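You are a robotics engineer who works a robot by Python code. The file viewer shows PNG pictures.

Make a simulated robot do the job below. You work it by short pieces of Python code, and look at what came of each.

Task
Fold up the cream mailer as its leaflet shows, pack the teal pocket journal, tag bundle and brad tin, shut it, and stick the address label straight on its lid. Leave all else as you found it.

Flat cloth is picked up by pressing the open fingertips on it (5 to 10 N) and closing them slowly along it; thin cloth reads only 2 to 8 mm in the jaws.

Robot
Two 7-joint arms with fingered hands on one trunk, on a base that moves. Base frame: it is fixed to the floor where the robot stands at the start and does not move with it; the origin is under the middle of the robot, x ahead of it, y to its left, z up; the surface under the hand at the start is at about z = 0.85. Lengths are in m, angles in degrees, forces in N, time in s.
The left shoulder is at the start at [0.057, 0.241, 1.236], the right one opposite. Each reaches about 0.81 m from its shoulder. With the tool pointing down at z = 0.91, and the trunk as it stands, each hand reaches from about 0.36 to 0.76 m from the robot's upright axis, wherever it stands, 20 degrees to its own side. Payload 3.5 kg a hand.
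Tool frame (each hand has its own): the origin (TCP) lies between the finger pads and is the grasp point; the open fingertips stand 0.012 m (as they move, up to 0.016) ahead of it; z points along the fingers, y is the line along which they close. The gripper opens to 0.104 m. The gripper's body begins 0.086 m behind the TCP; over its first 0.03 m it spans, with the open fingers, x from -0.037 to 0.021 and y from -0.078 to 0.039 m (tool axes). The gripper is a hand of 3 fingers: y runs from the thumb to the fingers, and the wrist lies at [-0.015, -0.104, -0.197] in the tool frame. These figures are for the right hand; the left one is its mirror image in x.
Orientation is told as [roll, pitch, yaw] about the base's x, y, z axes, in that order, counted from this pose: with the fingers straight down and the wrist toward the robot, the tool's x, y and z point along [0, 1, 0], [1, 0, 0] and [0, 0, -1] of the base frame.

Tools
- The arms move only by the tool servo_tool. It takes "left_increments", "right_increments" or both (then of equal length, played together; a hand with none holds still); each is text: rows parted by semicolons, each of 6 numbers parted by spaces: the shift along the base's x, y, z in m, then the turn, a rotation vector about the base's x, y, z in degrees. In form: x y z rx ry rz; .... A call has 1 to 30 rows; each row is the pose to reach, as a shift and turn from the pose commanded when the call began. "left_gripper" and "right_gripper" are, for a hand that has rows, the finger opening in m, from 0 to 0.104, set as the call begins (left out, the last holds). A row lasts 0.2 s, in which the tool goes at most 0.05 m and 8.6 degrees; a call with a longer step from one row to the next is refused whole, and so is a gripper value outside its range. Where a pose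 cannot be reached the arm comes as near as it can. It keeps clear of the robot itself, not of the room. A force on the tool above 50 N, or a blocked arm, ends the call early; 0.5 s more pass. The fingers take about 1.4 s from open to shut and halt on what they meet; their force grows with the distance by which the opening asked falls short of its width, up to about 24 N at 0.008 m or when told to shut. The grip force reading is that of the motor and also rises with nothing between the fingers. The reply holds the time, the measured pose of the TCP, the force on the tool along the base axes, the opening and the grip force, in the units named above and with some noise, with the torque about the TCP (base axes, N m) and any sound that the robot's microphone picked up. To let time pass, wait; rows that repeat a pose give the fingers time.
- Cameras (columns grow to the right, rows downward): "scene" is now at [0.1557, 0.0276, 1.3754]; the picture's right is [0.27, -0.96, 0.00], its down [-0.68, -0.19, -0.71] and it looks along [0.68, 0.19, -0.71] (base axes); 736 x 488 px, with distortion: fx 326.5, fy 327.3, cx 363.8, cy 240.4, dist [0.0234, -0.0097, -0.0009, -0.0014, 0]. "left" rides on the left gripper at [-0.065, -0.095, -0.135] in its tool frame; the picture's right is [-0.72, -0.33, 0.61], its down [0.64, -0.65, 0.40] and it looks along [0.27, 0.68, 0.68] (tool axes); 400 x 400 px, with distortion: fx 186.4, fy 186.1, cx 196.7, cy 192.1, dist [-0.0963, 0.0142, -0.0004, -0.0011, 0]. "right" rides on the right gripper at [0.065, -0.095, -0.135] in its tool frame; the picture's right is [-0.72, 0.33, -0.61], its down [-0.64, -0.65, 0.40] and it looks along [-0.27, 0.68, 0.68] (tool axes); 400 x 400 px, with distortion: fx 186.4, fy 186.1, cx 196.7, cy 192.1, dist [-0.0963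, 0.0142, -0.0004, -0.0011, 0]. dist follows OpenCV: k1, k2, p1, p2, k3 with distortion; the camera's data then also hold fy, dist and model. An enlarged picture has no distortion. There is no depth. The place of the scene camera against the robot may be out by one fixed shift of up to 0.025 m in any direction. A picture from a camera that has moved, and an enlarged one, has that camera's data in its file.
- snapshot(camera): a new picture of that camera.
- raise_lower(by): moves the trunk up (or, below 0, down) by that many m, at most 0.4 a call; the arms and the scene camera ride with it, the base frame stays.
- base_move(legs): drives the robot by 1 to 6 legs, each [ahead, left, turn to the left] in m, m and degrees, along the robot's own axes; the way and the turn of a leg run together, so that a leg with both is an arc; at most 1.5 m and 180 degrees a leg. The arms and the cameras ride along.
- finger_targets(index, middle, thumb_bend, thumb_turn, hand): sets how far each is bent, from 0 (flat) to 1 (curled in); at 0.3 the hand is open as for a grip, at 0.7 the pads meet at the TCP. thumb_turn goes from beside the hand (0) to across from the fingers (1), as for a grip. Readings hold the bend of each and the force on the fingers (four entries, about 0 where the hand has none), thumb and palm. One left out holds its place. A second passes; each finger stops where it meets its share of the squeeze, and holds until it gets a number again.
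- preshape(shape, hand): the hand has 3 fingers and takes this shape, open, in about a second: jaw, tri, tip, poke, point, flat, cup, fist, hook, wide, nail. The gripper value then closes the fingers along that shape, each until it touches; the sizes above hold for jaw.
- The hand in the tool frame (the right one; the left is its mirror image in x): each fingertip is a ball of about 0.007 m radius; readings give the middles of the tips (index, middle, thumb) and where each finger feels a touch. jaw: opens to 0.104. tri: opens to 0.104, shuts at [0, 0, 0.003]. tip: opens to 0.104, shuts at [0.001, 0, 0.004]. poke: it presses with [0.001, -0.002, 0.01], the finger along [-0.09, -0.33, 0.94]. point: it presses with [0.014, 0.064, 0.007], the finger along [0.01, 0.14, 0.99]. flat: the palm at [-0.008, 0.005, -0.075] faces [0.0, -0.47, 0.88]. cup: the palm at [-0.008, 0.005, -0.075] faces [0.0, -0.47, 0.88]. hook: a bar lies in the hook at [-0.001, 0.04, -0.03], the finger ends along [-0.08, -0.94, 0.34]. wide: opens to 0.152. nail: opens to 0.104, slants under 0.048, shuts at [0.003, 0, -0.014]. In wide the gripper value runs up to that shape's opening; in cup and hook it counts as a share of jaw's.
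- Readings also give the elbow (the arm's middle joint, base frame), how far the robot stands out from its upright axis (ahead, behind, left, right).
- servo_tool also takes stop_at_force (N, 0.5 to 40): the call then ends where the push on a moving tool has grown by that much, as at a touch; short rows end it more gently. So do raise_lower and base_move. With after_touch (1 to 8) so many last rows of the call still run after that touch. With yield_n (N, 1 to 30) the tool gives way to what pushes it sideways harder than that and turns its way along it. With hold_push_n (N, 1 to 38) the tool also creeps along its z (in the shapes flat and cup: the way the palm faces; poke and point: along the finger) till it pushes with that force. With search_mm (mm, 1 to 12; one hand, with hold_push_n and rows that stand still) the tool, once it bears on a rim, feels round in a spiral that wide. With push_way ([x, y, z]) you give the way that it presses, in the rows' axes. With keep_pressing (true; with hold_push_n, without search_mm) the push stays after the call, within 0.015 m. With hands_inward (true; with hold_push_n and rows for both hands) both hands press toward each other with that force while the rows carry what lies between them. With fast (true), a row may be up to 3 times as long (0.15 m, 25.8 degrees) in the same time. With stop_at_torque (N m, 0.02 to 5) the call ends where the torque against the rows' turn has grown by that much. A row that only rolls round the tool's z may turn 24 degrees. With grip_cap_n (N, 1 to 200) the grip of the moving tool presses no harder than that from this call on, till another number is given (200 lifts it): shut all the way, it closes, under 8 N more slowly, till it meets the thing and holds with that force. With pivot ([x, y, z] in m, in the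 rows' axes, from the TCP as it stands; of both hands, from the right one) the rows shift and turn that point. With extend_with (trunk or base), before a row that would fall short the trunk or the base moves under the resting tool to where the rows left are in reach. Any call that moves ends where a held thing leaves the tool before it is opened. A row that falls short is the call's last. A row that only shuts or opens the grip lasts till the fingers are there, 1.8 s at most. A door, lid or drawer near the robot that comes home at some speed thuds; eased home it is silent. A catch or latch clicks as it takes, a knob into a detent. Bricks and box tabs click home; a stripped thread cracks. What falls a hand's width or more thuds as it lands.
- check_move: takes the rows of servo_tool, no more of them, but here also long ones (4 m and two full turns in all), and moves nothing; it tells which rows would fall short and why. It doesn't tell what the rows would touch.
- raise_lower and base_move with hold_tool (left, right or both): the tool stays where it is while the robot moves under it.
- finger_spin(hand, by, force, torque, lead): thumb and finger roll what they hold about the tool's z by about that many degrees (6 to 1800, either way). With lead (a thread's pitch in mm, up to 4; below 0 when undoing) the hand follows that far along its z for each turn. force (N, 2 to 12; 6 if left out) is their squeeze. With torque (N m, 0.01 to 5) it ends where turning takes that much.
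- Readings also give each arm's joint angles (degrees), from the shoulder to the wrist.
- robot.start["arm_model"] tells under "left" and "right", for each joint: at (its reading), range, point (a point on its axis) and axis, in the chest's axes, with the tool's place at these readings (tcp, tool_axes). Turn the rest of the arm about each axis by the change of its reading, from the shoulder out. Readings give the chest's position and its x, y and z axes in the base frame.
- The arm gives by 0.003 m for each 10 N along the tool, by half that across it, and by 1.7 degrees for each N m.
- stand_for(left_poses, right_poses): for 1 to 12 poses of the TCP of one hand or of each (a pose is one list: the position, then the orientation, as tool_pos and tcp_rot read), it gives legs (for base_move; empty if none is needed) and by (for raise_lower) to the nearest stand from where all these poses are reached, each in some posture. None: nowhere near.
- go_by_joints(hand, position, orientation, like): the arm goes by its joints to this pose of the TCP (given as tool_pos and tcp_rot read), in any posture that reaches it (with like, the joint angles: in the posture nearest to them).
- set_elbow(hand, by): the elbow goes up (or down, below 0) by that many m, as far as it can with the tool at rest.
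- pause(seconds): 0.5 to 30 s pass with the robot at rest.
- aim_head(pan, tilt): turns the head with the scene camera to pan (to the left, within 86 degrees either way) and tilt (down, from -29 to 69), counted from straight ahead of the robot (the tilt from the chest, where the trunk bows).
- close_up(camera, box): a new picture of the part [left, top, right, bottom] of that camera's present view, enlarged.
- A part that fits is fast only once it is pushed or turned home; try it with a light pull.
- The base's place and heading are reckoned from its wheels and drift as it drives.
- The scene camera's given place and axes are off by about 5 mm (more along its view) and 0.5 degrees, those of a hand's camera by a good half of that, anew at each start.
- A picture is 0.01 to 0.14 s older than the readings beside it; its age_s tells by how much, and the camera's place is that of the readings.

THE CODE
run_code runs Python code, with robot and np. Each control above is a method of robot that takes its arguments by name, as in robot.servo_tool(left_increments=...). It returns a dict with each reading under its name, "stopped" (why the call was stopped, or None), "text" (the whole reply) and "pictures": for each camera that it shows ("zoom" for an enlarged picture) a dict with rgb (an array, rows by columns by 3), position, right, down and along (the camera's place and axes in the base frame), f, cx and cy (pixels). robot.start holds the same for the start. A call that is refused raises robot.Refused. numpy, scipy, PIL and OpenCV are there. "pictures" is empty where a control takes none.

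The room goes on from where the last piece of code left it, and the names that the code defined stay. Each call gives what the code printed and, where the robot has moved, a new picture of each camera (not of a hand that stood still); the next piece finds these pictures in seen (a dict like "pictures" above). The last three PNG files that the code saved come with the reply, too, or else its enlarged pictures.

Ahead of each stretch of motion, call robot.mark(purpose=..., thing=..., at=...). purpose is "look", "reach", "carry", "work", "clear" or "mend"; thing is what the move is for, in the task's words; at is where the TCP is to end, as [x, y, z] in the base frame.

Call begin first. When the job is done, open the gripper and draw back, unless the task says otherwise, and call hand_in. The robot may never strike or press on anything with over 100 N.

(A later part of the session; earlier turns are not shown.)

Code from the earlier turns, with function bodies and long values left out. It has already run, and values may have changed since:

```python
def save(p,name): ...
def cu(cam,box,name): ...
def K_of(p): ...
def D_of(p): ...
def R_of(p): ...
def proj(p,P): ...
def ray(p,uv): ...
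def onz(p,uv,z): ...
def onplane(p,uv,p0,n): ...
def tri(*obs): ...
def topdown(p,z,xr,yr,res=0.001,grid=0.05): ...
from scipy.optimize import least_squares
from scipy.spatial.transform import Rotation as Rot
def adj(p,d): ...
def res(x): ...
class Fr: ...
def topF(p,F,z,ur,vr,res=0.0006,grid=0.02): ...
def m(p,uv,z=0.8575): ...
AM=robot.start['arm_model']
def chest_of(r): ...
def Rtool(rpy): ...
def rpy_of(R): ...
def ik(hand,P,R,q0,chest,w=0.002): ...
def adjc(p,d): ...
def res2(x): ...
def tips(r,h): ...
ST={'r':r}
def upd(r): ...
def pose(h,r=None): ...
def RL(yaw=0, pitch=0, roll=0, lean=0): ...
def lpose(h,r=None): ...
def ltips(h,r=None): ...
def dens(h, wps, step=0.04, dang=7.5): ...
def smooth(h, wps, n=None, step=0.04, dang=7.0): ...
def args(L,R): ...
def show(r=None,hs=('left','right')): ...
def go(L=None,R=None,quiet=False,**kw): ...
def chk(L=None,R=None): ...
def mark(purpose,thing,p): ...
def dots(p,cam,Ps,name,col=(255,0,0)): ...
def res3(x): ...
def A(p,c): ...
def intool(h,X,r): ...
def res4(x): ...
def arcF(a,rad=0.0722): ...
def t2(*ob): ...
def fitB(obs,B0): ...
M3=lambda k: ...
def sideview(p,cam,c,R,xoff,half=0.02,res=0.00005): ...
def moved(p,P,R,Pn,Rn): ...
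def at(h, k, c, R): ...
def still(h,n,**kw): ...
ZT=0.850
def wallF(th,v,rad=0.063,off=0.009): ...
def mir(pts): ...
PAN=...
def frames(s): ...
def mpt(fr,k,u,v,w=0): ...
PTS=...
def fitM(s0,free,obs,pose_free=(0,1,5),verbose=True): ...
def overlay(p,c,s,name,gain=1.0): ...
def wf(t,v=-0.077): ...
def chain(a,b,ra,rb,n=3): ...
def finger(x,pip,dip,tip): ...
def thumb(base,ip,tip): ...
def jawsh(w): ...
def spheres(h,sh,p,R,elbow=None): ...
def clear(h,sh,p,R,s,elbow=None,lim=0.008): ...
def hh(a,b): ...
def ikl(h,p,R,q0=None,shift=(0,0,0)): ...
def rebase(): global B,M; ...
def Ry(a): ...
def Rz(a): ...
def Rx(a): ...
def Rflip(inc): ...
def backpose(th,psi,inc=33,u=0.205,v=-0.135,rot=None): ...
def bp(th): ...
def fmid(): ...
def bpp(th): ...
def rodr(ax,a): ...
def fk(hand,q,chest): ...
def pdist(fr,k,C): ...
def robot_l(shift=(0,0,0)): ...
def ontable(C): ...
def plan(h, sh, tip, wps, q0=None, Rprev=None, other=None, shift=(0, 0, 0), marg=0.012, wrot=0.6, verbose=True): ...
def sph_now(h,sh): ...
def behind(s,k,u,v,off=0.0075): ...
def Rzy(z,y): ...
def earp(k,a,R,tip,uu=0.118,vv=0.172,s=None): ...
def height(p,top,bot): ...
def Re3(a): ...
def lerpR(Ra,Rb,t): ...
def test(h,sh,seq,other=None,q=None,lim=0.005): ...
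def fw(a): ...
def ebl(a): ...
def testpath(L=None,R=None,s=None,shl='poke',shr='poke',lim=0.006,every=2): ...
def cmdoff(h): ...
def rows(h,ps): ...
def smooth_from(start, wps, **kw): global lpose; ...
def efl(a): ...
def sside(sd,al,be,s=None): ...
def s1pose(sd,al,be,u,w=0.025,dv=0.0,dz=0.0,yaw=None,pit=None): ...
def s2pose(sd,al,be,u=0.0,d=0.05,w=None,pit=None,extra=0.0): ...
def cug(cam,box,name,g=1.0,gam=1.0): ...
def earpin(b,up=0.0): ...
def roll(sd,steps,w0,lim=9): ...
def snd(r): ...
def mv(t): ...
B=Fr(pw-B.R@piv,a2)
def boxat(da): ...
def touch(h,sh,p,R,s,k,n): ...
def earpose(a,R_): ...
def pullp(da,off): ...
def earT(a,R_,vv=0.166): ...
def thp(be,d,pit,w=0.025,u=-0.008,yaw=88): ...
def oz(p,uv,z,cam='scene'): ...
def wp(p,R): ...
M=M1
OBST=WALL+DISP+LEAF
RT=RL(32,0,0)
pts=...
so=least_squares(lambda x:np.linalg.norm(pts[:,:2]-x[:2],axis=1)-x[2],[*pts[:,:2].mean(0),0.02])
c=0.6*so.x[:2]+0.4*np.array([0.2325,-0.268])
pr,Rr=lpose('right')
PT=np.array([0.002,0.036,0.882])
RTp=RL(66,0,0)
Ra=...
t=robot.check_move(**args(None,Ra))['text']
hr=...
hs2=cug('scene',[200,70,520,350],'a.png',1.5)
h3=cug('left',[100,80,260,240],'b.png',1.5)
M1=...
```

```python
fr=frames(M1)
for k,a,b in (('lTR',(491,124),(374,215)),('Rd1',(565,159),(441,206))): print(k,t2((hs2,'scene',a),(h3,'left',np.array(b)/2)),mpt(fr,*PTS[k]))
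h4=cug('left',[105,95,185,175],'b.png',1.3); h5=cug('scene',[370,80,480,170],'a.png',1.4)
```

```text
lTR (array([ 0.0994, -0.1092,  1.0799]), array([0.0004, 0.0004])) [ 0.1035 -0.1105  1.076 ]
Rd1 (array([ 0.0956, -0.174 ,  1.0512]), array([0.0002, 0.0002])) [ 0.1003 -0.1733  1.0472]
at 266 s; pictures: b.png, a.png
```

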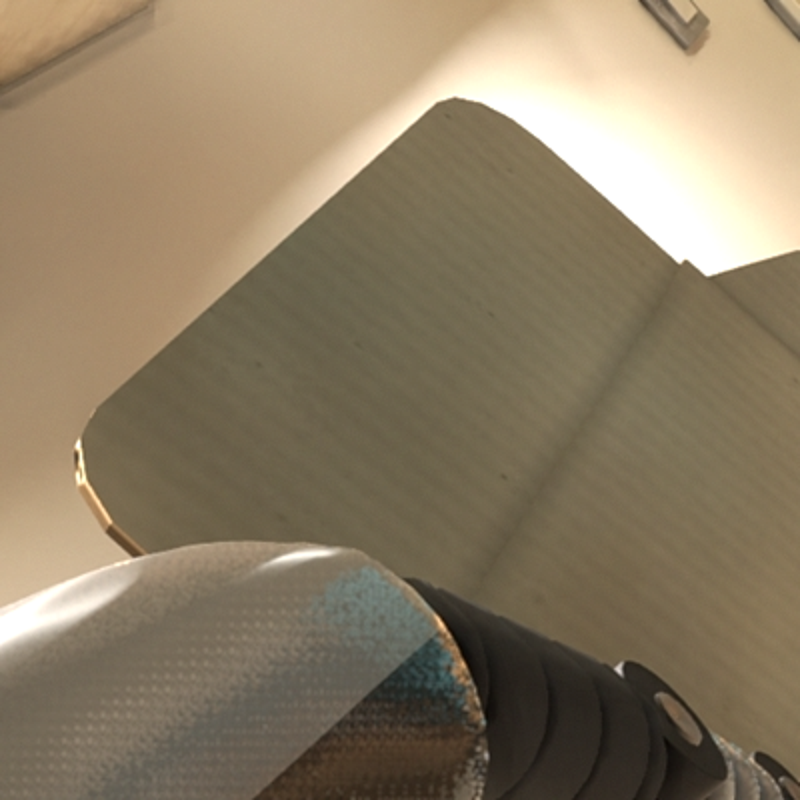

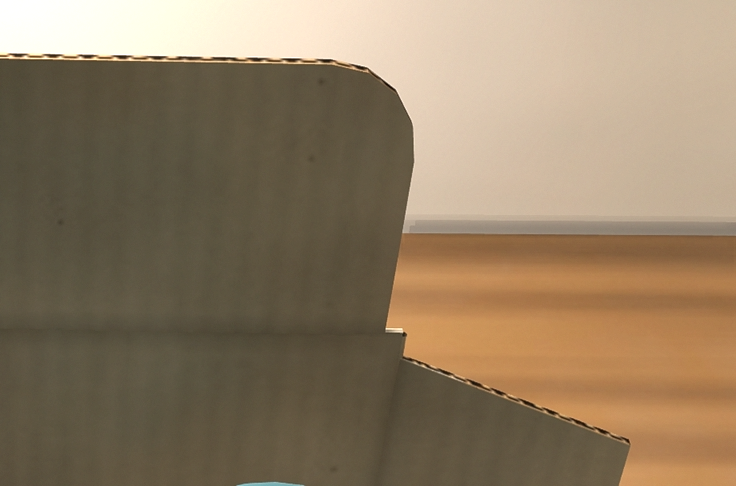

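```python
print(t2((h5,'scene',(331,60)),(h4,'left',(219,51))),t2((h5,'scene',(413,160)),(h4,'left',(257,60))),t2((h5,'scene',(405,331)),(h4,'left',(343,130))),t2((h5,'scene',(403,358)),(h4,'left',(354,138))))
M.update(lid=-1.5,tuck=0,dustL=0,dustR=0); M['pose'][2]=0.855
overlay(h3,'left',M,'c.png',1.5); overlay(hs2,'scene',M,'a.png',1.4)
def solve(h,shp,cons,s,allow,q0,Rp=None,other=None,marg=0.008,wq=0.15,wrot=0.4,Rw=None,ww=1.0,verbose=True):
    # cons(C,p,R): residual list on the hand's spheres
    c=chest_of(ST['r']); rg=np.array(AM[h]['range']); mid=rg.mean(1); half=(rg[:,1]-rg[:,0])/2; fr=frames(s); ax=robot_l((0,0,0)); q0=np.array(q0,float)
    ob=(B.l(np.array([o[0] for o in OBST])),np.array([o[1] for o in OBST]))
    def f(x):
        P,R,pts,_=fk(h,x,c); p=B.l(P); R=B.R.T@R; el=B.l(pts[3]); C,rad=spheres(h,shp,p,R,el)
        r=[np.array(cons(C,p,R),float),wq*(x-q0)/57,0.6*((x-mid)/half)**9]
        if Rp is not None: r.append(wrot*Rot.from_matrix(R@Rp.T).as_rotvec())
        if Rw is not None: r.append(ww*Rot.from_matrix(R@Rw.T).as_rotvec())
        for k in PAN:
            d=pdist(fr,k,C)-rad; m_=np.full(len(d),marg); m_[18:]+=0.012
            if k in allow: m_[allow[k]]=-0.0003
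            r.append(np.maximum(0,m_-d)*120)
        r.append(np.maximum(0,0.012-(np.hypot(np.maximum(0,C[:,2]-ZT),np.maximum(0,-ontable(C)))-rad))*60)
        r.append(np.maximum(0,0.19+rad[-8:-2]-np.linalg.norm(C[-8:-2,:2]-ax[:2],axis=1))*40); r.append([max(0,35-x[3])*0.03])
        for o in (other,ob):
            if o is not None: r.append(np.maximum(0,0.02-(np.linalg.norm(C[:,None]-o[0][None],axis=2)-rad[:,None]-o[1][None]).min(1))*60)
        return np.concatenate(r)
    so=least_squares(f,np.clip(q0,rg[:,0]+1,rg[:,1]-1),bounds=(rg[:,0],rg[:,1]),max_nfev=60,x_scale=10); q=so.x
    P,R,pts,_=fk(h,q,c); p=B.l(P); R=B.R.T@R; el=B.l(pts[3]); C,rad=spheres(h,shp,p,R,el)
    if verbose: print(h[0],np.round(p,3),np.round(rpy_of(R)),np.round(q).astype(int),'con',np.round(cons(C,p,R),1),clear(h,shp,p,R,s,el,0.006),hh((C,rad),other) if other is not None else '')
    return p,R,q
def inpanel(s,k,X): R,t=frames(s)[k]; return (X-t)@R
WD=0.058
def d1(h,phi,q0,Rp,Rw=None):
    sg=1 if h=='left' else -1; k='dustL' if sg>0 else 'dustR'; s=dict(M,dustL=phi,dustR=phi); Rk,tk=frames(s)['lid']
    tgt=behind(s,k,0.258,sg*(0.11+0.047))
    def cons(C,p,R):
        f=(C[[5,11]]-tk)@Rk; m=f[np.argmin(f[:,2])]
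        return np.r_[(C[17]-tgt)*400,(m[2]-0.008)*400,max(0,sg*m[1]-0.097)*300,(m[0]-0.298)*40]
    return solve(h,jawsh(WD),cons,s,{k:[15,16,17],'lid':[3,4,5,9,10,11],'tuck':[3,4,5,9,10,11]},q0,Rp,Rw=Rw,ww=0.3)
D1={}
for h in ('left','right'):
    sg=1 if h=='left' else -1; R_=RL(-sg*110,-38,0); q=ikl(h,np.array([0.1,sg*0.13,1.05]),R_,q0=ST['r'][h+'_joint angles'] if h=='left' else [50,40,-50,80,100,-50,-70])[0]; D1[h]=[]
    for phi in (0,15,30,45,60,75,90):
        p,R_,q=d1(h,phi,q,R_); D1[h].append((p,R_))
```

```text
(array([ 0.1035, -0.0828,  1.147 ]), array([0.0008, 0.0008])) (array([ 0.1002, -0.1029,  1.1298]), array([0.0029, 0.0029])) (array([ 0.0992, -0.1103,  1.0807]), array([0.0005, 0.0005])) (array([ 0.098 , -0.1108,  1.0739]), array([0.0003, 0.0003]))
l [0.091 0.13  1.054] [  13.  -32. -113.] [ 73  32 -54  55 131 -91 -95] con [ 0. -0.  0.  0.  0. -0.] {'lid': (1, 11), 'tuck': (2, 10), 'dustL': (-1, 15)} 
l [0.085 0.129 1.055] [  11.  -33. -101.] [ 64  37 -44  71 124 -80 -82] con [ 0.  0. -0.  0.  0.  0.] {'lid': (1, 11), 'tuck': (2, 10), 'dustL': (0, 17)} 
l [0.078 0.125 1.056] [  8. -32. -90.] [ 57  41 -40  84 118 -69 -70] con [ 0.  0. -0.  0.  0.  0.] {'lid': (1, 11), 'tuck': (2, 10), 'dustL': (0, 17)} 
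l [0.073 0.119 1.057] [  5. -32. -80.] [ 54  45 -39  94 112 -60 -57] con [ 0.  0. -0.  0.  0.  0.] {'lid': (1, 11), 'tuck': (2, 10), 'dustL': (0, 17)} 
l [0.068 0.112 1.057] [  3. -31. -71.] [ 51  48 -40 102 105 -51 -45] con [ 0.  0. -0.  0.  0.  0.] {'lid': (1, 11), 'tuck': (2, 10), 'dustL': (0, 17)} 
l [0.065 0.103 1.058] [  1. -31. -64.] [ 51  50 -41 108  96 -45 -32] con [ 0.  0. -0.  0.  0.  0.] {'lid': (1, 11), 'tuck': (2, 10), 'dustL': (0, 17)} 
l [0.063 0.092 1.058] [  0. -31. -59.] [ 51  49 -43 111  87 -43 -21] con [ 0.  0. -0.  0.  0.  0.] {'lid': (1, 11), 'tuck': (2, 10), 'dustL': (0, 17)} 
r [ 0.093 -0.131  1.054] [-13. -32. 114.] [ 67  30 -45  64 123 -86 -88] con [ 0.  0.  0.  0.  0. -0.] {'lid': (1, 11), 'tuck': (2, 10), 'dustR': (-1, 15)} 
r [ 0.086 -0.13   1.055] [-11. -33. 102.] [ 60  35 -40  78 118 -75 -75] con [ 0. -0. -0.  0.  0.  0.] {'lid': (1, 11), 'tuck': (2, 10), 'dustR': (0, 17)} 
r [ 0.08  -0.126  1.056] [ -8. -32.  91.] [ 55  40 -38  90 112 -64 -63] con [ 0. -0. -0.  0.  0.  0.] {'lid': (1, 11), 'tuck': (2, 10), 'dustR': (0, 17)} 
r [ 0.074 -0.121  1.057] [ -5. -32.  80.] [ 52  43 -39  99 105 -55 -49] con [ 0. -0. -0.  0.  0.  0.] {'lid': (1, 11), 'tuck': (2, 10), 'dustR': (0, 17)} 
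r [ 0.069 -0.113  1.057] [ -3. -31.  71.] [ 50  45 -40 107  94 -48 -34] con [ 0. -0. -0.  0.  0.  0.] {'lid': (1, 11), 'tuck': (2, 10), 'dustR': (0, 17)} 
r [ 0.066 -0.104  1.058] [ -1. -31.  64.] [ 49  45 -41 112  83 -45 -20] con [ 0. -0. -0.  0.  0.  0.] {'lid': (1, 11), 'tuck': (2, 10), 'dustR': (0, 17)} 
r [ 0.064 -0.093  1.058] [ -0. -31.  60.] [ 49  44 -41 115  73 -45  -9] con [ 0. -0. -0.  0.  0.  0.] {'lid': (1, 11), 'tuck': (2, 10), 'dustR': (0, 17)}
at 266 s; pictures: c.png, a.png
```

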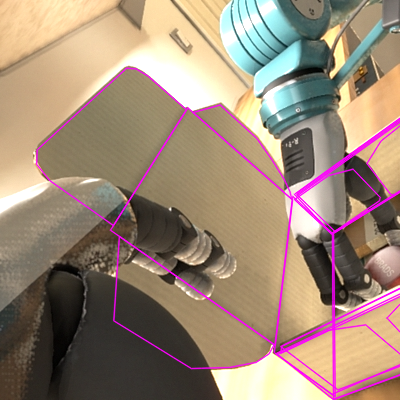

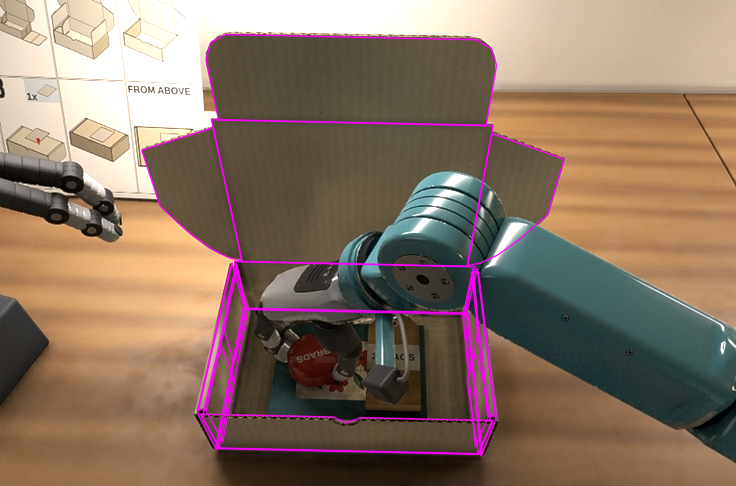

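```python
WA=0.07
def appr(h,dv):
    sg=1 if h=='left' else -1; p,R_=D1[h][0]; R2=Rot.from_euler('z',-sg*4,degrees=True).as_matrix()@R_
    C,_=spheres(h,jawsh(WA),p,R2); Rk,tk=frames(M)['lid']; w_=((C[[11,17]]-tk)@Rk)[:,2]
    p2=p-Rk[:,2]*(w_.mean()+0.001)+[0,sg*dv,0]
    if dv==0: print(h,'gaps',w_-w_.mean()-0.001)
    return p2,R2
aL,aR=appr('left',0),appr('right',0); oL,oR=appr('left',0.05),appr('right',0.05)
pr,Rr=lpose('right'); pl,Rl=lpose('left')
Ra=[(pr+[0,0,0.001],Rr)]+smooth('right',[(pr+[0,0,0.09],Rr),(np.array([-0.015,-0.13,1.02]),RL(80,-15,0)),(np.array([0.03,-0.205,1.065]),RL(100,-27,-6)),(oR[0]+[0,-0.012,0.006],oR[1]),oR])
La=smooth('left',[(np.array([0.04,0.225,1.06]),RL(-95,-27,6)),(oL[0]+[0,0.012,0.006],oL[1]),oL],n=len(Ra))
testpath(L=La,R=Ra[1:]+Ra[-1:],shl=jawsh(0.08),shr=jawsh(0.062),every=1,lim=0.01)
testpath(L=[oL,aL],R=[oR,aR],shl=jawsh(WA),shr=jawsh(WA),every=1,lim=0.01)
Lall=La+[aL]+D1['left']; Rall=Ra+[aR]+D1['right']
t=robot.check_move(**args(Lall,Rall))['text']; print(len(La),len(Ra),t)
```

```text
left gaps [ 0.0125 -0.0145]
right gaps [ 0.0125 -0.0145]
13 {'R': {'dustR': (8, 11)}}
14 {'R': {'dustR': (8, 11)}}
rows 15 flags 2
0 {'L': {'dustL': (10, 11)}}
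1 {'L': {'lid': (5, 11), 'tuck': (6, 10), 'dustL': (5, 17)}, 'R': {'lid': (5, 11), 'tuck': (6, 10), 'dustR': (5, 17)}}
rows 2 flags 2
15 15 every row is in reach
left fingertips at the last pose, as now bent (base frame): [[0.639, 0.146, 1.089], [0.65, 0.159, 1.089], [0.559, 0.215, 1.027]]
right fingertips at the last pose, as now bent (base frame): [[0.668, 0.037, 1.068], [0.684, 0.035, 1.068], [0.668, -0.013, 1.039]]
at 266 s; pictures: scene
```

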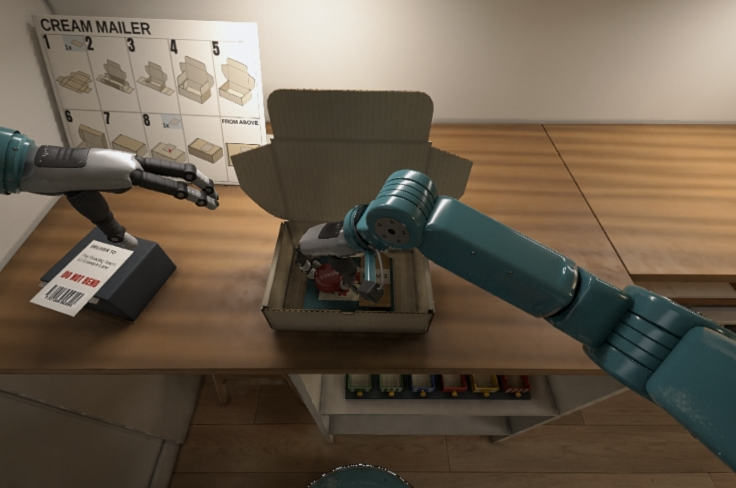

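```python
Ra=[(pr+[0,0,0.0005],Rr),(pr+[0.001,0.002,0.006],Rr)]+smooth('right',[(pr+[0,0,0.09],Rr),(np.array([-0.015,-0.13,1.02]),RL(80,-15,0)),(np.array([0.03,-0.205,1.065]),RL(100,-27,-6)),(oR[0]+[0,-0.012,0.006],oR[1]),oR])
La=[(pl,Rl)]*4+smooth('left',[(np.array([0.04,0.225,1.06]),RL(-95,-27,6)),(oL[0]+[0,0.012,0.006],oL[1]),oL],n=len(Ra)-4)
mark('reach','cream mailer',aR[0])
r=go(L=La,R=Ra,left_gripper=0.069,right_gripper=0.069,grip_cap_n=200); snd(r)
print(r['left_fingertips'],r['right_fingertips'])
for h in ('left','right'): print(h,inpanel(M,'lid',ltips(h)))
hs=cug('scene',[160,60,560,350],'a.png',1.5); hl=cug('left',[100,100,320,320],'b.png',1.3); hr=cug('right',[80,100,300,320],'c.png',1.3)
```

```text
t 270.3 stopped None []
  left [0.0936 0.1786 1.0543] rpy [  13.5  -32.6 -117.4] F [ 1.3  0.6 -0.3] w 0.0697 ff [0.0, 0.0, 0.0, 0.0, 0.0, 0.1] q [  84.   32.  -75.   38.  147. -100. -109.]
  right [ 0.0931 -0.1816  1.0534] rpy [-13.6 -32.1 117.9] F [ 0.1 -0.6  0.2] w 0.0686 ff [0.0, 0.0, 0.0, 0.0, 0.0, 0.1] q [  66.   27.  -32.   54.  114. -102.  -92.]
[]
[[-0.0062, 0.0424, 0.0038], [0.0111, 0.0414, 0.0039], [0.0004, -0.0418, 0.003]] [[0.0058, 0.0413, 0.0045], [-0.0108, 0.0417, 0.0042], [-0.0001, -0.043, 0.0034]]
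left [[ 0.2961  0.1474  0.0261]
 [ 0.3003  0.1422  0.0101]
 [ 0.2563  0.2085 -0.0166]]
right [[ 0.2937 -0.1495  0.0274]
 [ 0.2988 -0.1437  0.0127]
 [ 0.2545 -0.2114 -0.0147]]
at 270 s; pictures: scene, right, left, a.png, b.png, c.png
```

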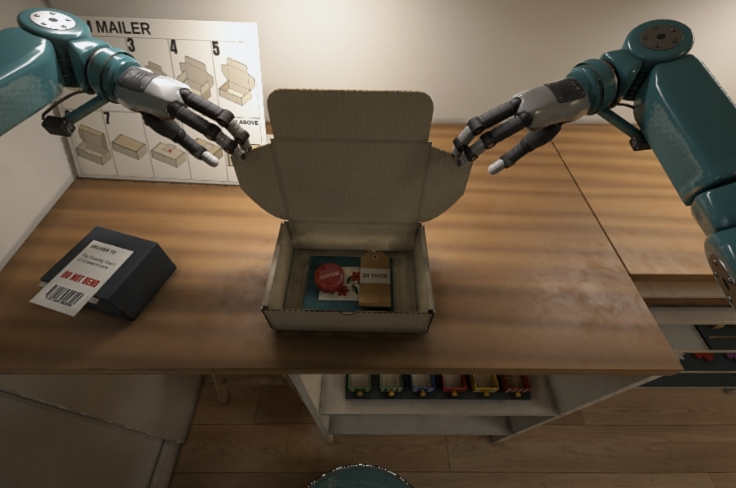

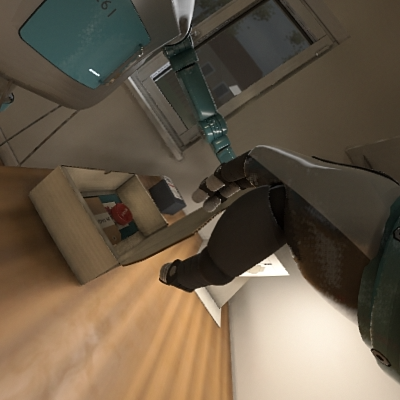

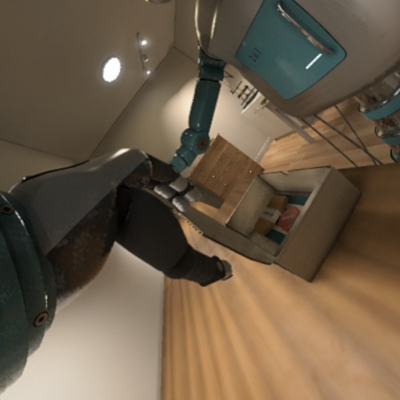

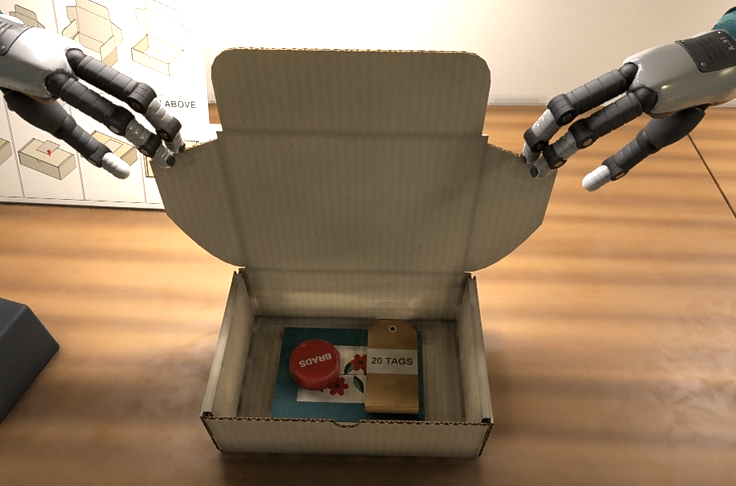

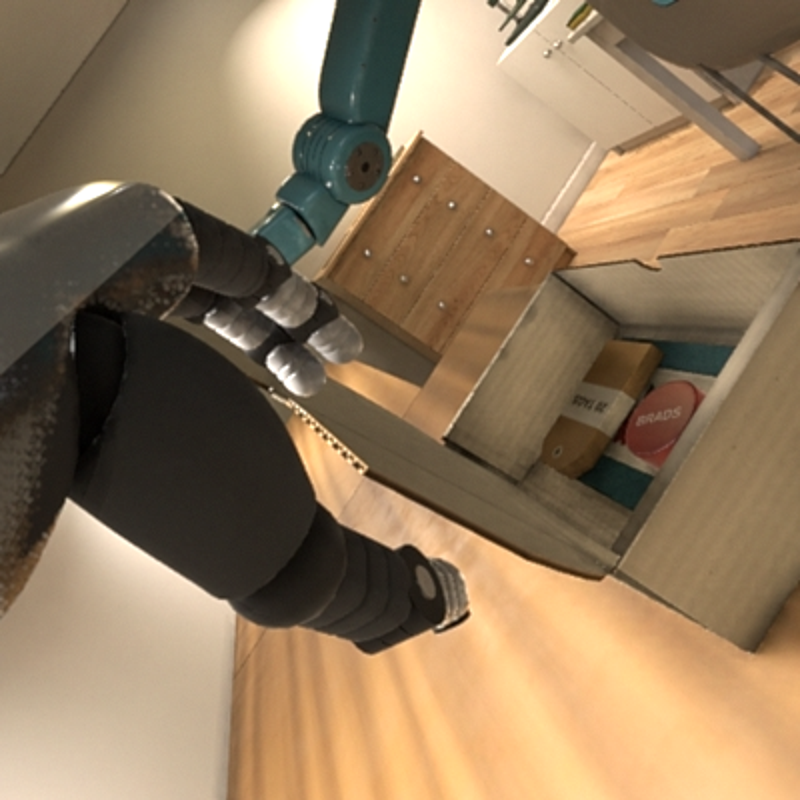

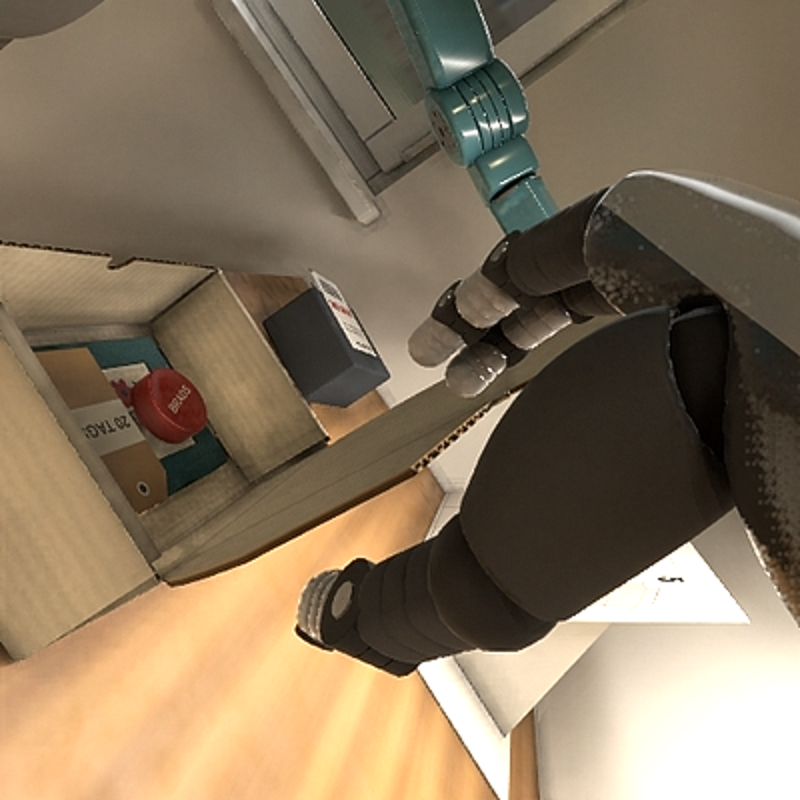

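```python
r=go(L=dens('left',[aL],step=0.025),R=dens('right',[aR],step=0.025))
mark('work','cream mailer',D1['right'][-1][0])
ok=lambda r,lim=7: not r['stopped'] and max(r['left_finger forces']+r['right_finger forces'])<lim
if ok(r,1.5):
    r=go(L=dens('left',D1['left'][:4],dang=6),R=dens('right',D1['right'][:4],dang=6),left_gripper=WD,right_gripper=WD)
    hs=cug('scene',[160,60,560,350],'a.png',1.5); overlay(hs,'scene',dict(M,dustL=45,dustR=45),'a.png',1.4)
```

```text
t 271.4 stopped None []
  left [0.0904 0.1301 1.0527] rpy [  13.1  -32.  -116.7] F [-0.1 -0.3  0.3] w 0.0697 ff [0.0, 0.0, 0.0, 0.0, 0.1, 0.0] q [  80.   31.  -69.   48.  142.  -92. -102.]
  right [ 0.0945 -0.1293  1.0536] rpy [-13.5 -32.2 117.9] F [0.1 0.9 0.9] w 0.0686 ff [0.0, 0.1, 0.0, 0.0, 0.0, 0.0] q [ 65.  22. -33.  57. 112. -97. -89.]
t 273.2 stopped None []
  left [0.0729 0.1203 1.06  ] rpy [  5.6 -31.7 -80.2] F [1.8 2.5 1. ] w 0.0522 ff [0.0, 2.4, 0.0, 0.0, 3.0, 0.0] q [ 75.  54. -72.  93. 136. -45. -71.]
  right [ 0.0739 -0.1222  1.0562] rpy [ -5.  -31.7  80.1] F [ 0.1 -3.2 -0.4] w 0.0542 ff [0.0, 2.1, 0.0, 0.0, 3.1, 0.0] q [ 47.  38. -30.  99.  99. -61. -48.]
at 273 s; pictures: scene, right, left, a.png
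```

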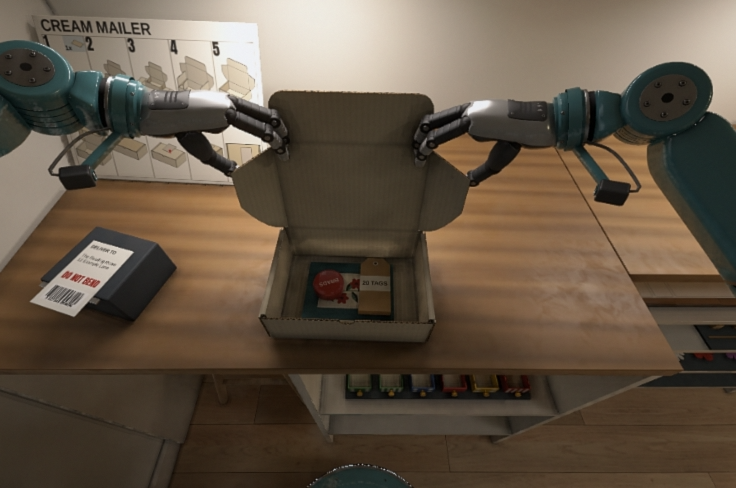

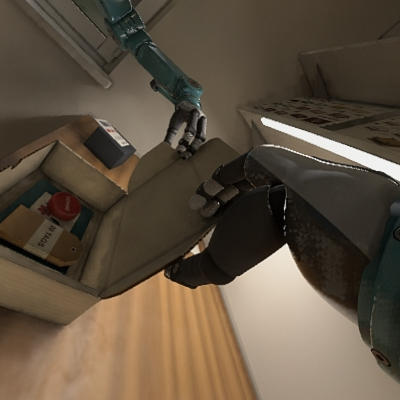

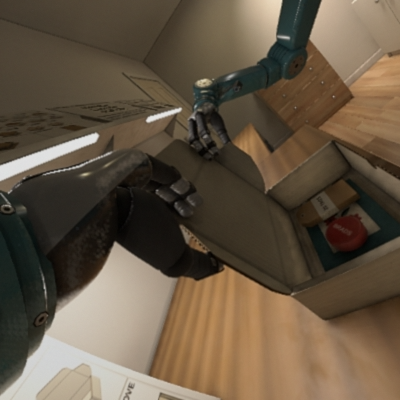

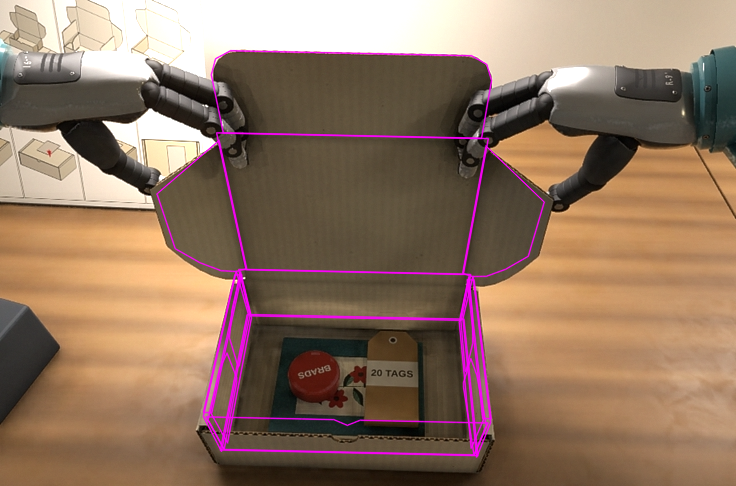

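```python
hs=cug('scene',[200,70,520,360],'a.png',1.6)
```

```text
at 273 s; pictures: a.png
```

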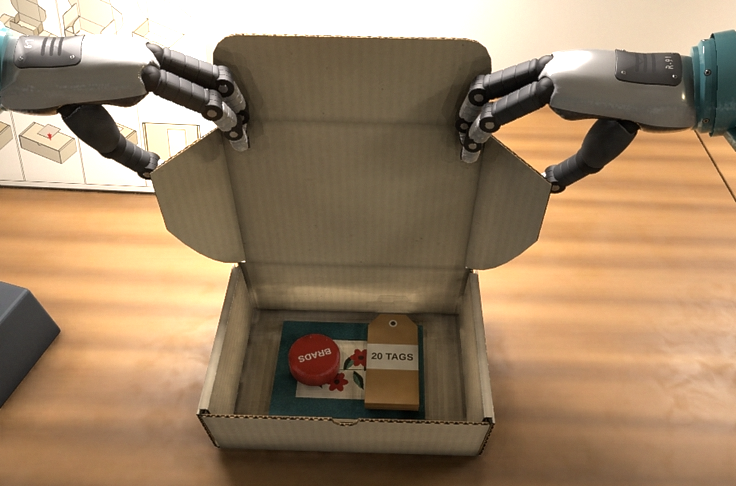

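```python
PTS.update(wFL=('sideL',-0.080,0.1935,-0.002),wFR=('sideR',-0.080,-0.1935,-0.002),wBL=('sideL',0.080,0.1935,-0.002),wBR=('sideR',0.080,-0.1935,-0.002))
def fitbox(p,d,free,s=None,pf=(0,1,5),extra=[]):
    return fitM(s or M,free,[(p,'scene',d)]+extra,pose_free=pf)
M1=fitbox(hs,{'wFL':(196,413),'wFR':(495,423),'wBL':(231,267),'wBR':(478,275),'nL':(331,418),'nR':(360,419),'Ld1':(151,175),'Rd1':(551,186),'Ld2':(167,230),'Rd2':(537,240)},['lid','dustL','dustR'],dict(M,dustL=40,dustR=40,lid=-5))
overlay(hs,'scene',M1,'a.png',1.4)
for h in ('left','right'): print(h,inpanel(M1,'lid',ltips(h)),inpanel(M1,'dust'+h[0].upper(),ltips(h)[2]))
```

```text
pose [-0.0114 -0.001   0.855   0.      0.     -0.2022] {'lid': -5.2, 'dustL': 36.3, 'dustR': 37.4} res [ 1.  1. -1. -0.  2. -3. -1. -4.  1.  0. -1.  0. -1. -1.  1. -1.  1.  2. -1.  2.]
left [[0.2979 0.0892 0.0208]
 [0.3011 0.0943 0.005 ]
 [0.2639 0.1493 0.0159]] [ 0.2639  0.1517 -0.0106]
right [[ 0.2923 -0.0917  0.0194]
 [ 0.2982 -0.0923  0.004 ]
 [ 0.2582 -0.1516  0.0157]] [ 0.2582 -0.1531 -0.013 ]
at 273 s; pictures: a.png
```

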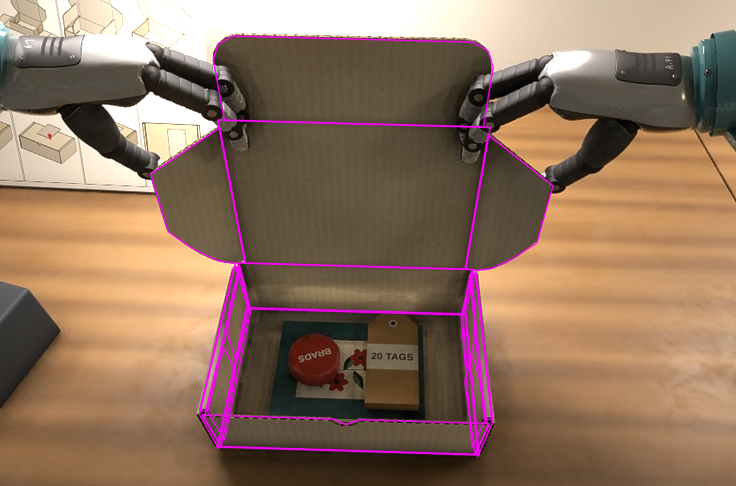

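```python
M=M1; M['pose'][0]+=0.0022
for h in ('left','right'):
    q=np.array(ST['r'][h+'_joint angles']); R_=lpose(h)[1]; D1[h]=[]
    for phi in (50,62,74,85,94):
        p,R_,q=d1(h,phi,q,R_); D1[h].append((p,R_))
ST['raw']=True
r=go(L=dens('left',D1['left'],dang=6),R=dens('right',D1['right'],dang=6)); ST['raw']=False
hs=cug('scene',[200,70,520,360],'a.png',1.6); overlay(hs,'scene',dict(M,dustL=92,dustR=92),'b.png',1.4)
```

```text
l [0.068 0.116 1.057] [  4. -30. -75.] [ 70  55 -66  98 125 -43 -58] con [ 0. -0.  0.  0.  0. -0.] {'lid': (1, 11), 'tuck': (2, 10), 'dustL': (0, 17)} 
l [0.065 0.11  1.058] [ -1. -30. -68.] [ 69  56 -65 102 119 -40 -47] con [ 0.  0.  0.  0.  0. -0.] {'lid': (1, 11), 'tuck': (2, 10), 'dustL': (0, 17)} 
l [0.063 0.103 1.059] [ -3. -29. -63.] [ 70  57 -67 106 112 -34 -36] con [ 0.  0. -0.  0.  0.  0.] {'lid': (1, 11), 'tuck': (2, 10), 'dustL': (0, 17)} 
l [0.061 0.095 1.059] [ -3. -29. -59.] [ 72  57 -70 109 104 -31 -26] con [ 0.  0. -0.  0.  0.  0.] {'lid': (1, 11), 'tuck': (2, 10), 'dustL': (0, 17)} 
l [0.06  0.088 1.059] [ -4. -29. -58.] [ 73  57 -71 110  99 -29 -20] con [ 0.  0. -0.  0.  0.  0.] {'lid': (1, 11), 'tuck': (2, 10), 'dustL': (0, 17)} 
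r [ 0.068 -0.119  1.057] [ -0. -31.  74.] [ 47  39 -31 102  96 -60 -39] con [ 0. -0. -0.  0.  0.  0.] {'lid': (1, 11), 'tuck': (2, 10), 'dustR': (0, 17)} 
r [ 0.064 -0.113  1.058] [  1. -30.  68.] [ 46  40 -32 107  88 -56 -28] con [ 0. -0. -0.  0.  0.  0.] {'lid': (1, 11), 'tuck': (2, 10), 'dustR': (0, 17)} 
r [ 0.062 -0.106  1.059] [  3. -29.  62.] [ 45  40 -32 111  80 -54 -18] con [ 0. -0. -0.  0.  0.  0.] {'lid': (1, 11), 'tuck': (2, 10), 'dustR': (0, 17)} 
r [ 0.06  -0.098  1.059] [  3. -29.  59.] [ 44  39 -33 114  74 -54 -11] con [ 0. -0. -0.  0.  0.  0.] {'lid': (1, 11), 'tuck': (2, 10), 'dustR': (0, 17)} 
r [ 0.06  -0.091  1.059] [  4. -29.  57.] [ 44  38 -33 115  70 -54  -7] con [ 0. -0. -0.  0.  0.  0.] {'lid': (1, 11), 'tuck': (2, 10), 'dustR': (0, 17)} 
t 275.0 stopped stopped in row 6 (left hand): the held thing left the tool; the commanded pose is now the measured one []
  left [0.06   0.0931 1.0563] rpy [ -3.5 -28.7 -58.9] F [-1.   1.3  0.7] w 0.0617 ff [0.0, 1.8, 0.1, 0.0, 1.2, 0.0] q [ 87.  58. -90. 109. 114. -22. -31.]
  right [ 0.0605 -0.1036  1.0588] rpy [  2.6 -29.   61.5] F [ 1.1 -1.5 -0.1] w 0.0495 ff [0.0, 0.1, 0.0, 0.0, 1.9, 0.1] q [ 46.  41. -34. 112.  79. -53. -16.]
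at 275 s; pictures: scene, right, left, a.png, b.png
```

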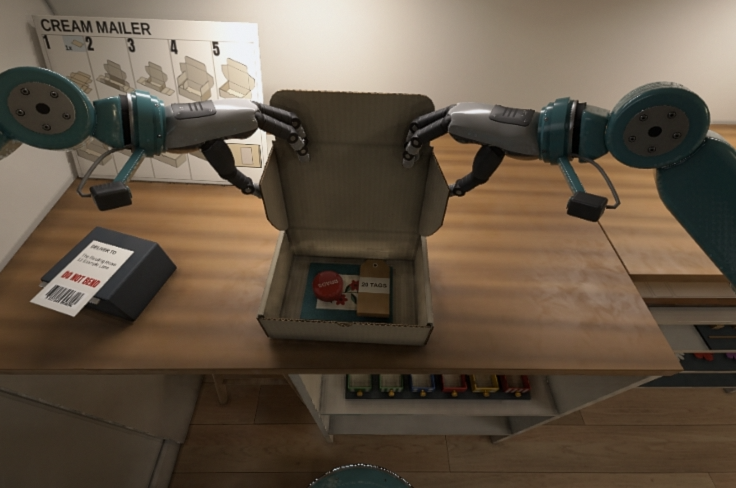

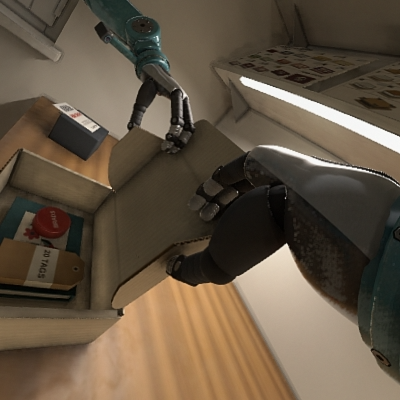

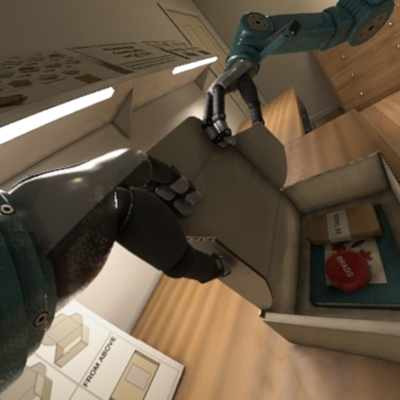

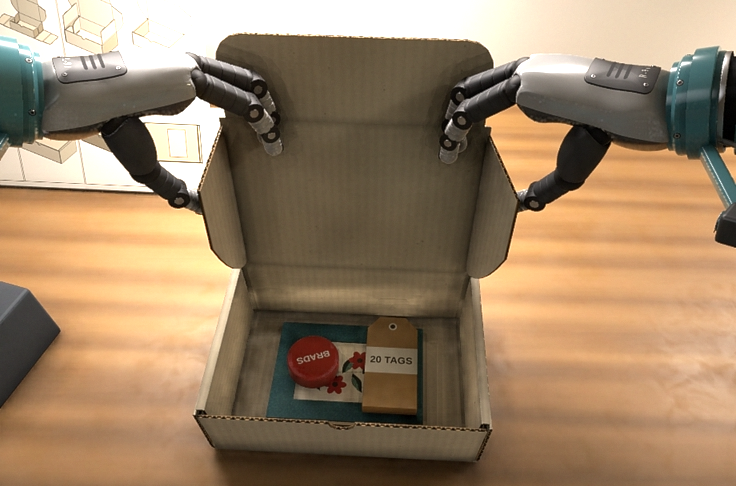

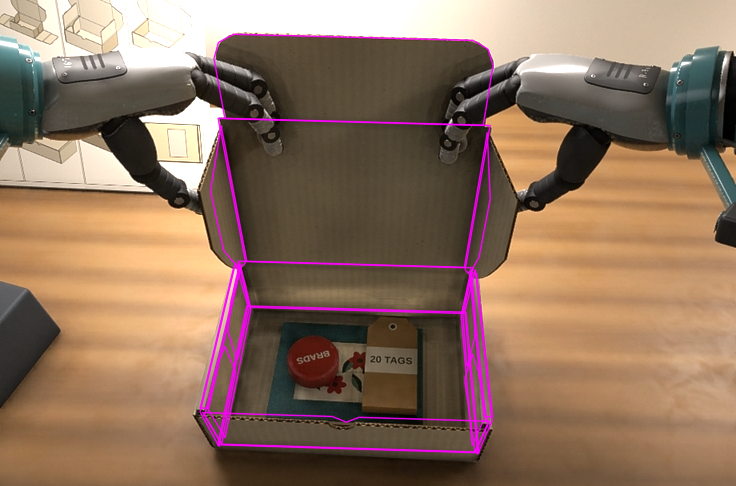

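```python
M1=fitbox(hs,{'wFL':(193,414),'wFR':(492,429),'wBL':(232,269),'wBR':(479,279),'nL':(326,422),'nR':(355,423),'Ld1':(197,191),'Rd1':(519,203),'Ld2':(211,249),'Rd2':(507,257)},['lid','dustL','dustR'],dict(M,dustL=75,dustR=70))
M=M1; M['pose'][0]+=0.0022
for h in ('left','right'):
    q=np.array(ST['r'][h+'_joint angles']); R_=lpose(h)[1]; D1[h]=[]
    print(inpanel(M,'lid',ltips(h)),inpanel(M,'dust'+h[0].upper(),ltips(h)[2]))
    for phi in (85,92,97):
        p,R_,q=d1(h,phi,q,R_); D1[h].append((p,R_))
ST['raw']=True
r=go(L=D1['left'],R=D1['right']); ST['raw']=False
hs=cug('scene',[200,70,520,360],'a.png',1.6); overlay(hs,'scene',dict(M,dustL=92,dustR=92),'b.png',1.4)
```

```text
pose [-0.0147  0.0002  0.855   0.      0.     -1.4122] {'lid': -6.2, 'dustL': 83.6, 'dustR': 70.8} res [-0.  1. -1.  1.  1. -4. -1. -3.  2. -0. -0.  0.  0. -0.  1. -1. -0.  1. -1.  4.]
[[0.2936 0.0628 0.0234]
 [0.2946 0.0717 0.0088]
 [0.2528 0.1227 0.0481]] [ 0.2528  0.1602 -0.0081]
l [0.062 0.095 1.059] [ -2. -28. -60.] [ 87  58 -89 109 112 -24 -30] con [-0. -0. -0. -0.  0.  0.] {'lid': (0, 11), 'tuck': (2, 10), 'dustL': (0, 17)} 
l [0.061 0.09  1.059] [ -3. -28. -59.] [ 87  58 -89 109 110 -23 -27] con [ 0.  0. -0.  0.  0. -0.] {'lid': (1, 11), 'tuck': (2, 10), 'dustL': (0, 17)} 
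l [0.061 0.086 1.059] [ -4. -28. -58.] [ 87  57 -88 109 109 -23 -25] con [ 0.  0. -0.  0.  0. -0.] {'lid': (1, 11), 'tuck': (2, 10), 'dustL': (0, 17)} 
[[ 0.2933 -0.0741  0.024 ]
 [ 0.2958 -0.0825  0.0088]
 [ 0.2596 -0.1289  0.0367]] [ 0.2596 -0.1518 -0.0064]
r [ 0.057 -0.098  1.059] [  4. -28.  57.] [ 45  40 -34 115  73 -53  -8] con [ 0. -0. -0.  0.  0.  0.] {'lid': (1, 11), 'tuck': (2, 10), 'dustR': (0, 17)} 
r [ 0.057 -0.093  1.059] [  5. -28.  56.] [ 45  39 -35 116  70 -54  -5] con [ 0. -0. -0.  0.  0.  0.] {'lid': (1, 11), 'tuck': (2, 10), 'dustR': (0, 17)} 
r [ 0.057 -0.089  1.059] [  5. -28.  55.] [ 45  39 -35 116  68 -54  -3] con [ 0. -0. -0.  0.  0.  0.] {'lid': (1, 11), 'tuck': (2, 10), 'dustR': (0, 17)} 
t 276.4 stopped None []
  left [0.0627 0.0862 1.0589] rpy [ -3.9 -28.2 -58. ] F [-0.2  1.7 -0.5] w 0.0572 ff [0.1, 0.0, 0.0, 0.0, 1.8, 0.0] q [ 89.  57. -92. 109. 111. -21. -26.]
  right [ 0.0571 -0.0909  1.0581] rpy [  4.2 -28.4  56. ] F [-0.6 -2.7  0.2] w 0.0587 ff [0.0, 1.1, 0.1, 0.1, 2.0, 0.1] q [ 46.  39. -35. 116.  69. -53.  -4.]
at 276 s; pictures: scene, right, left, a.png, b.png
```

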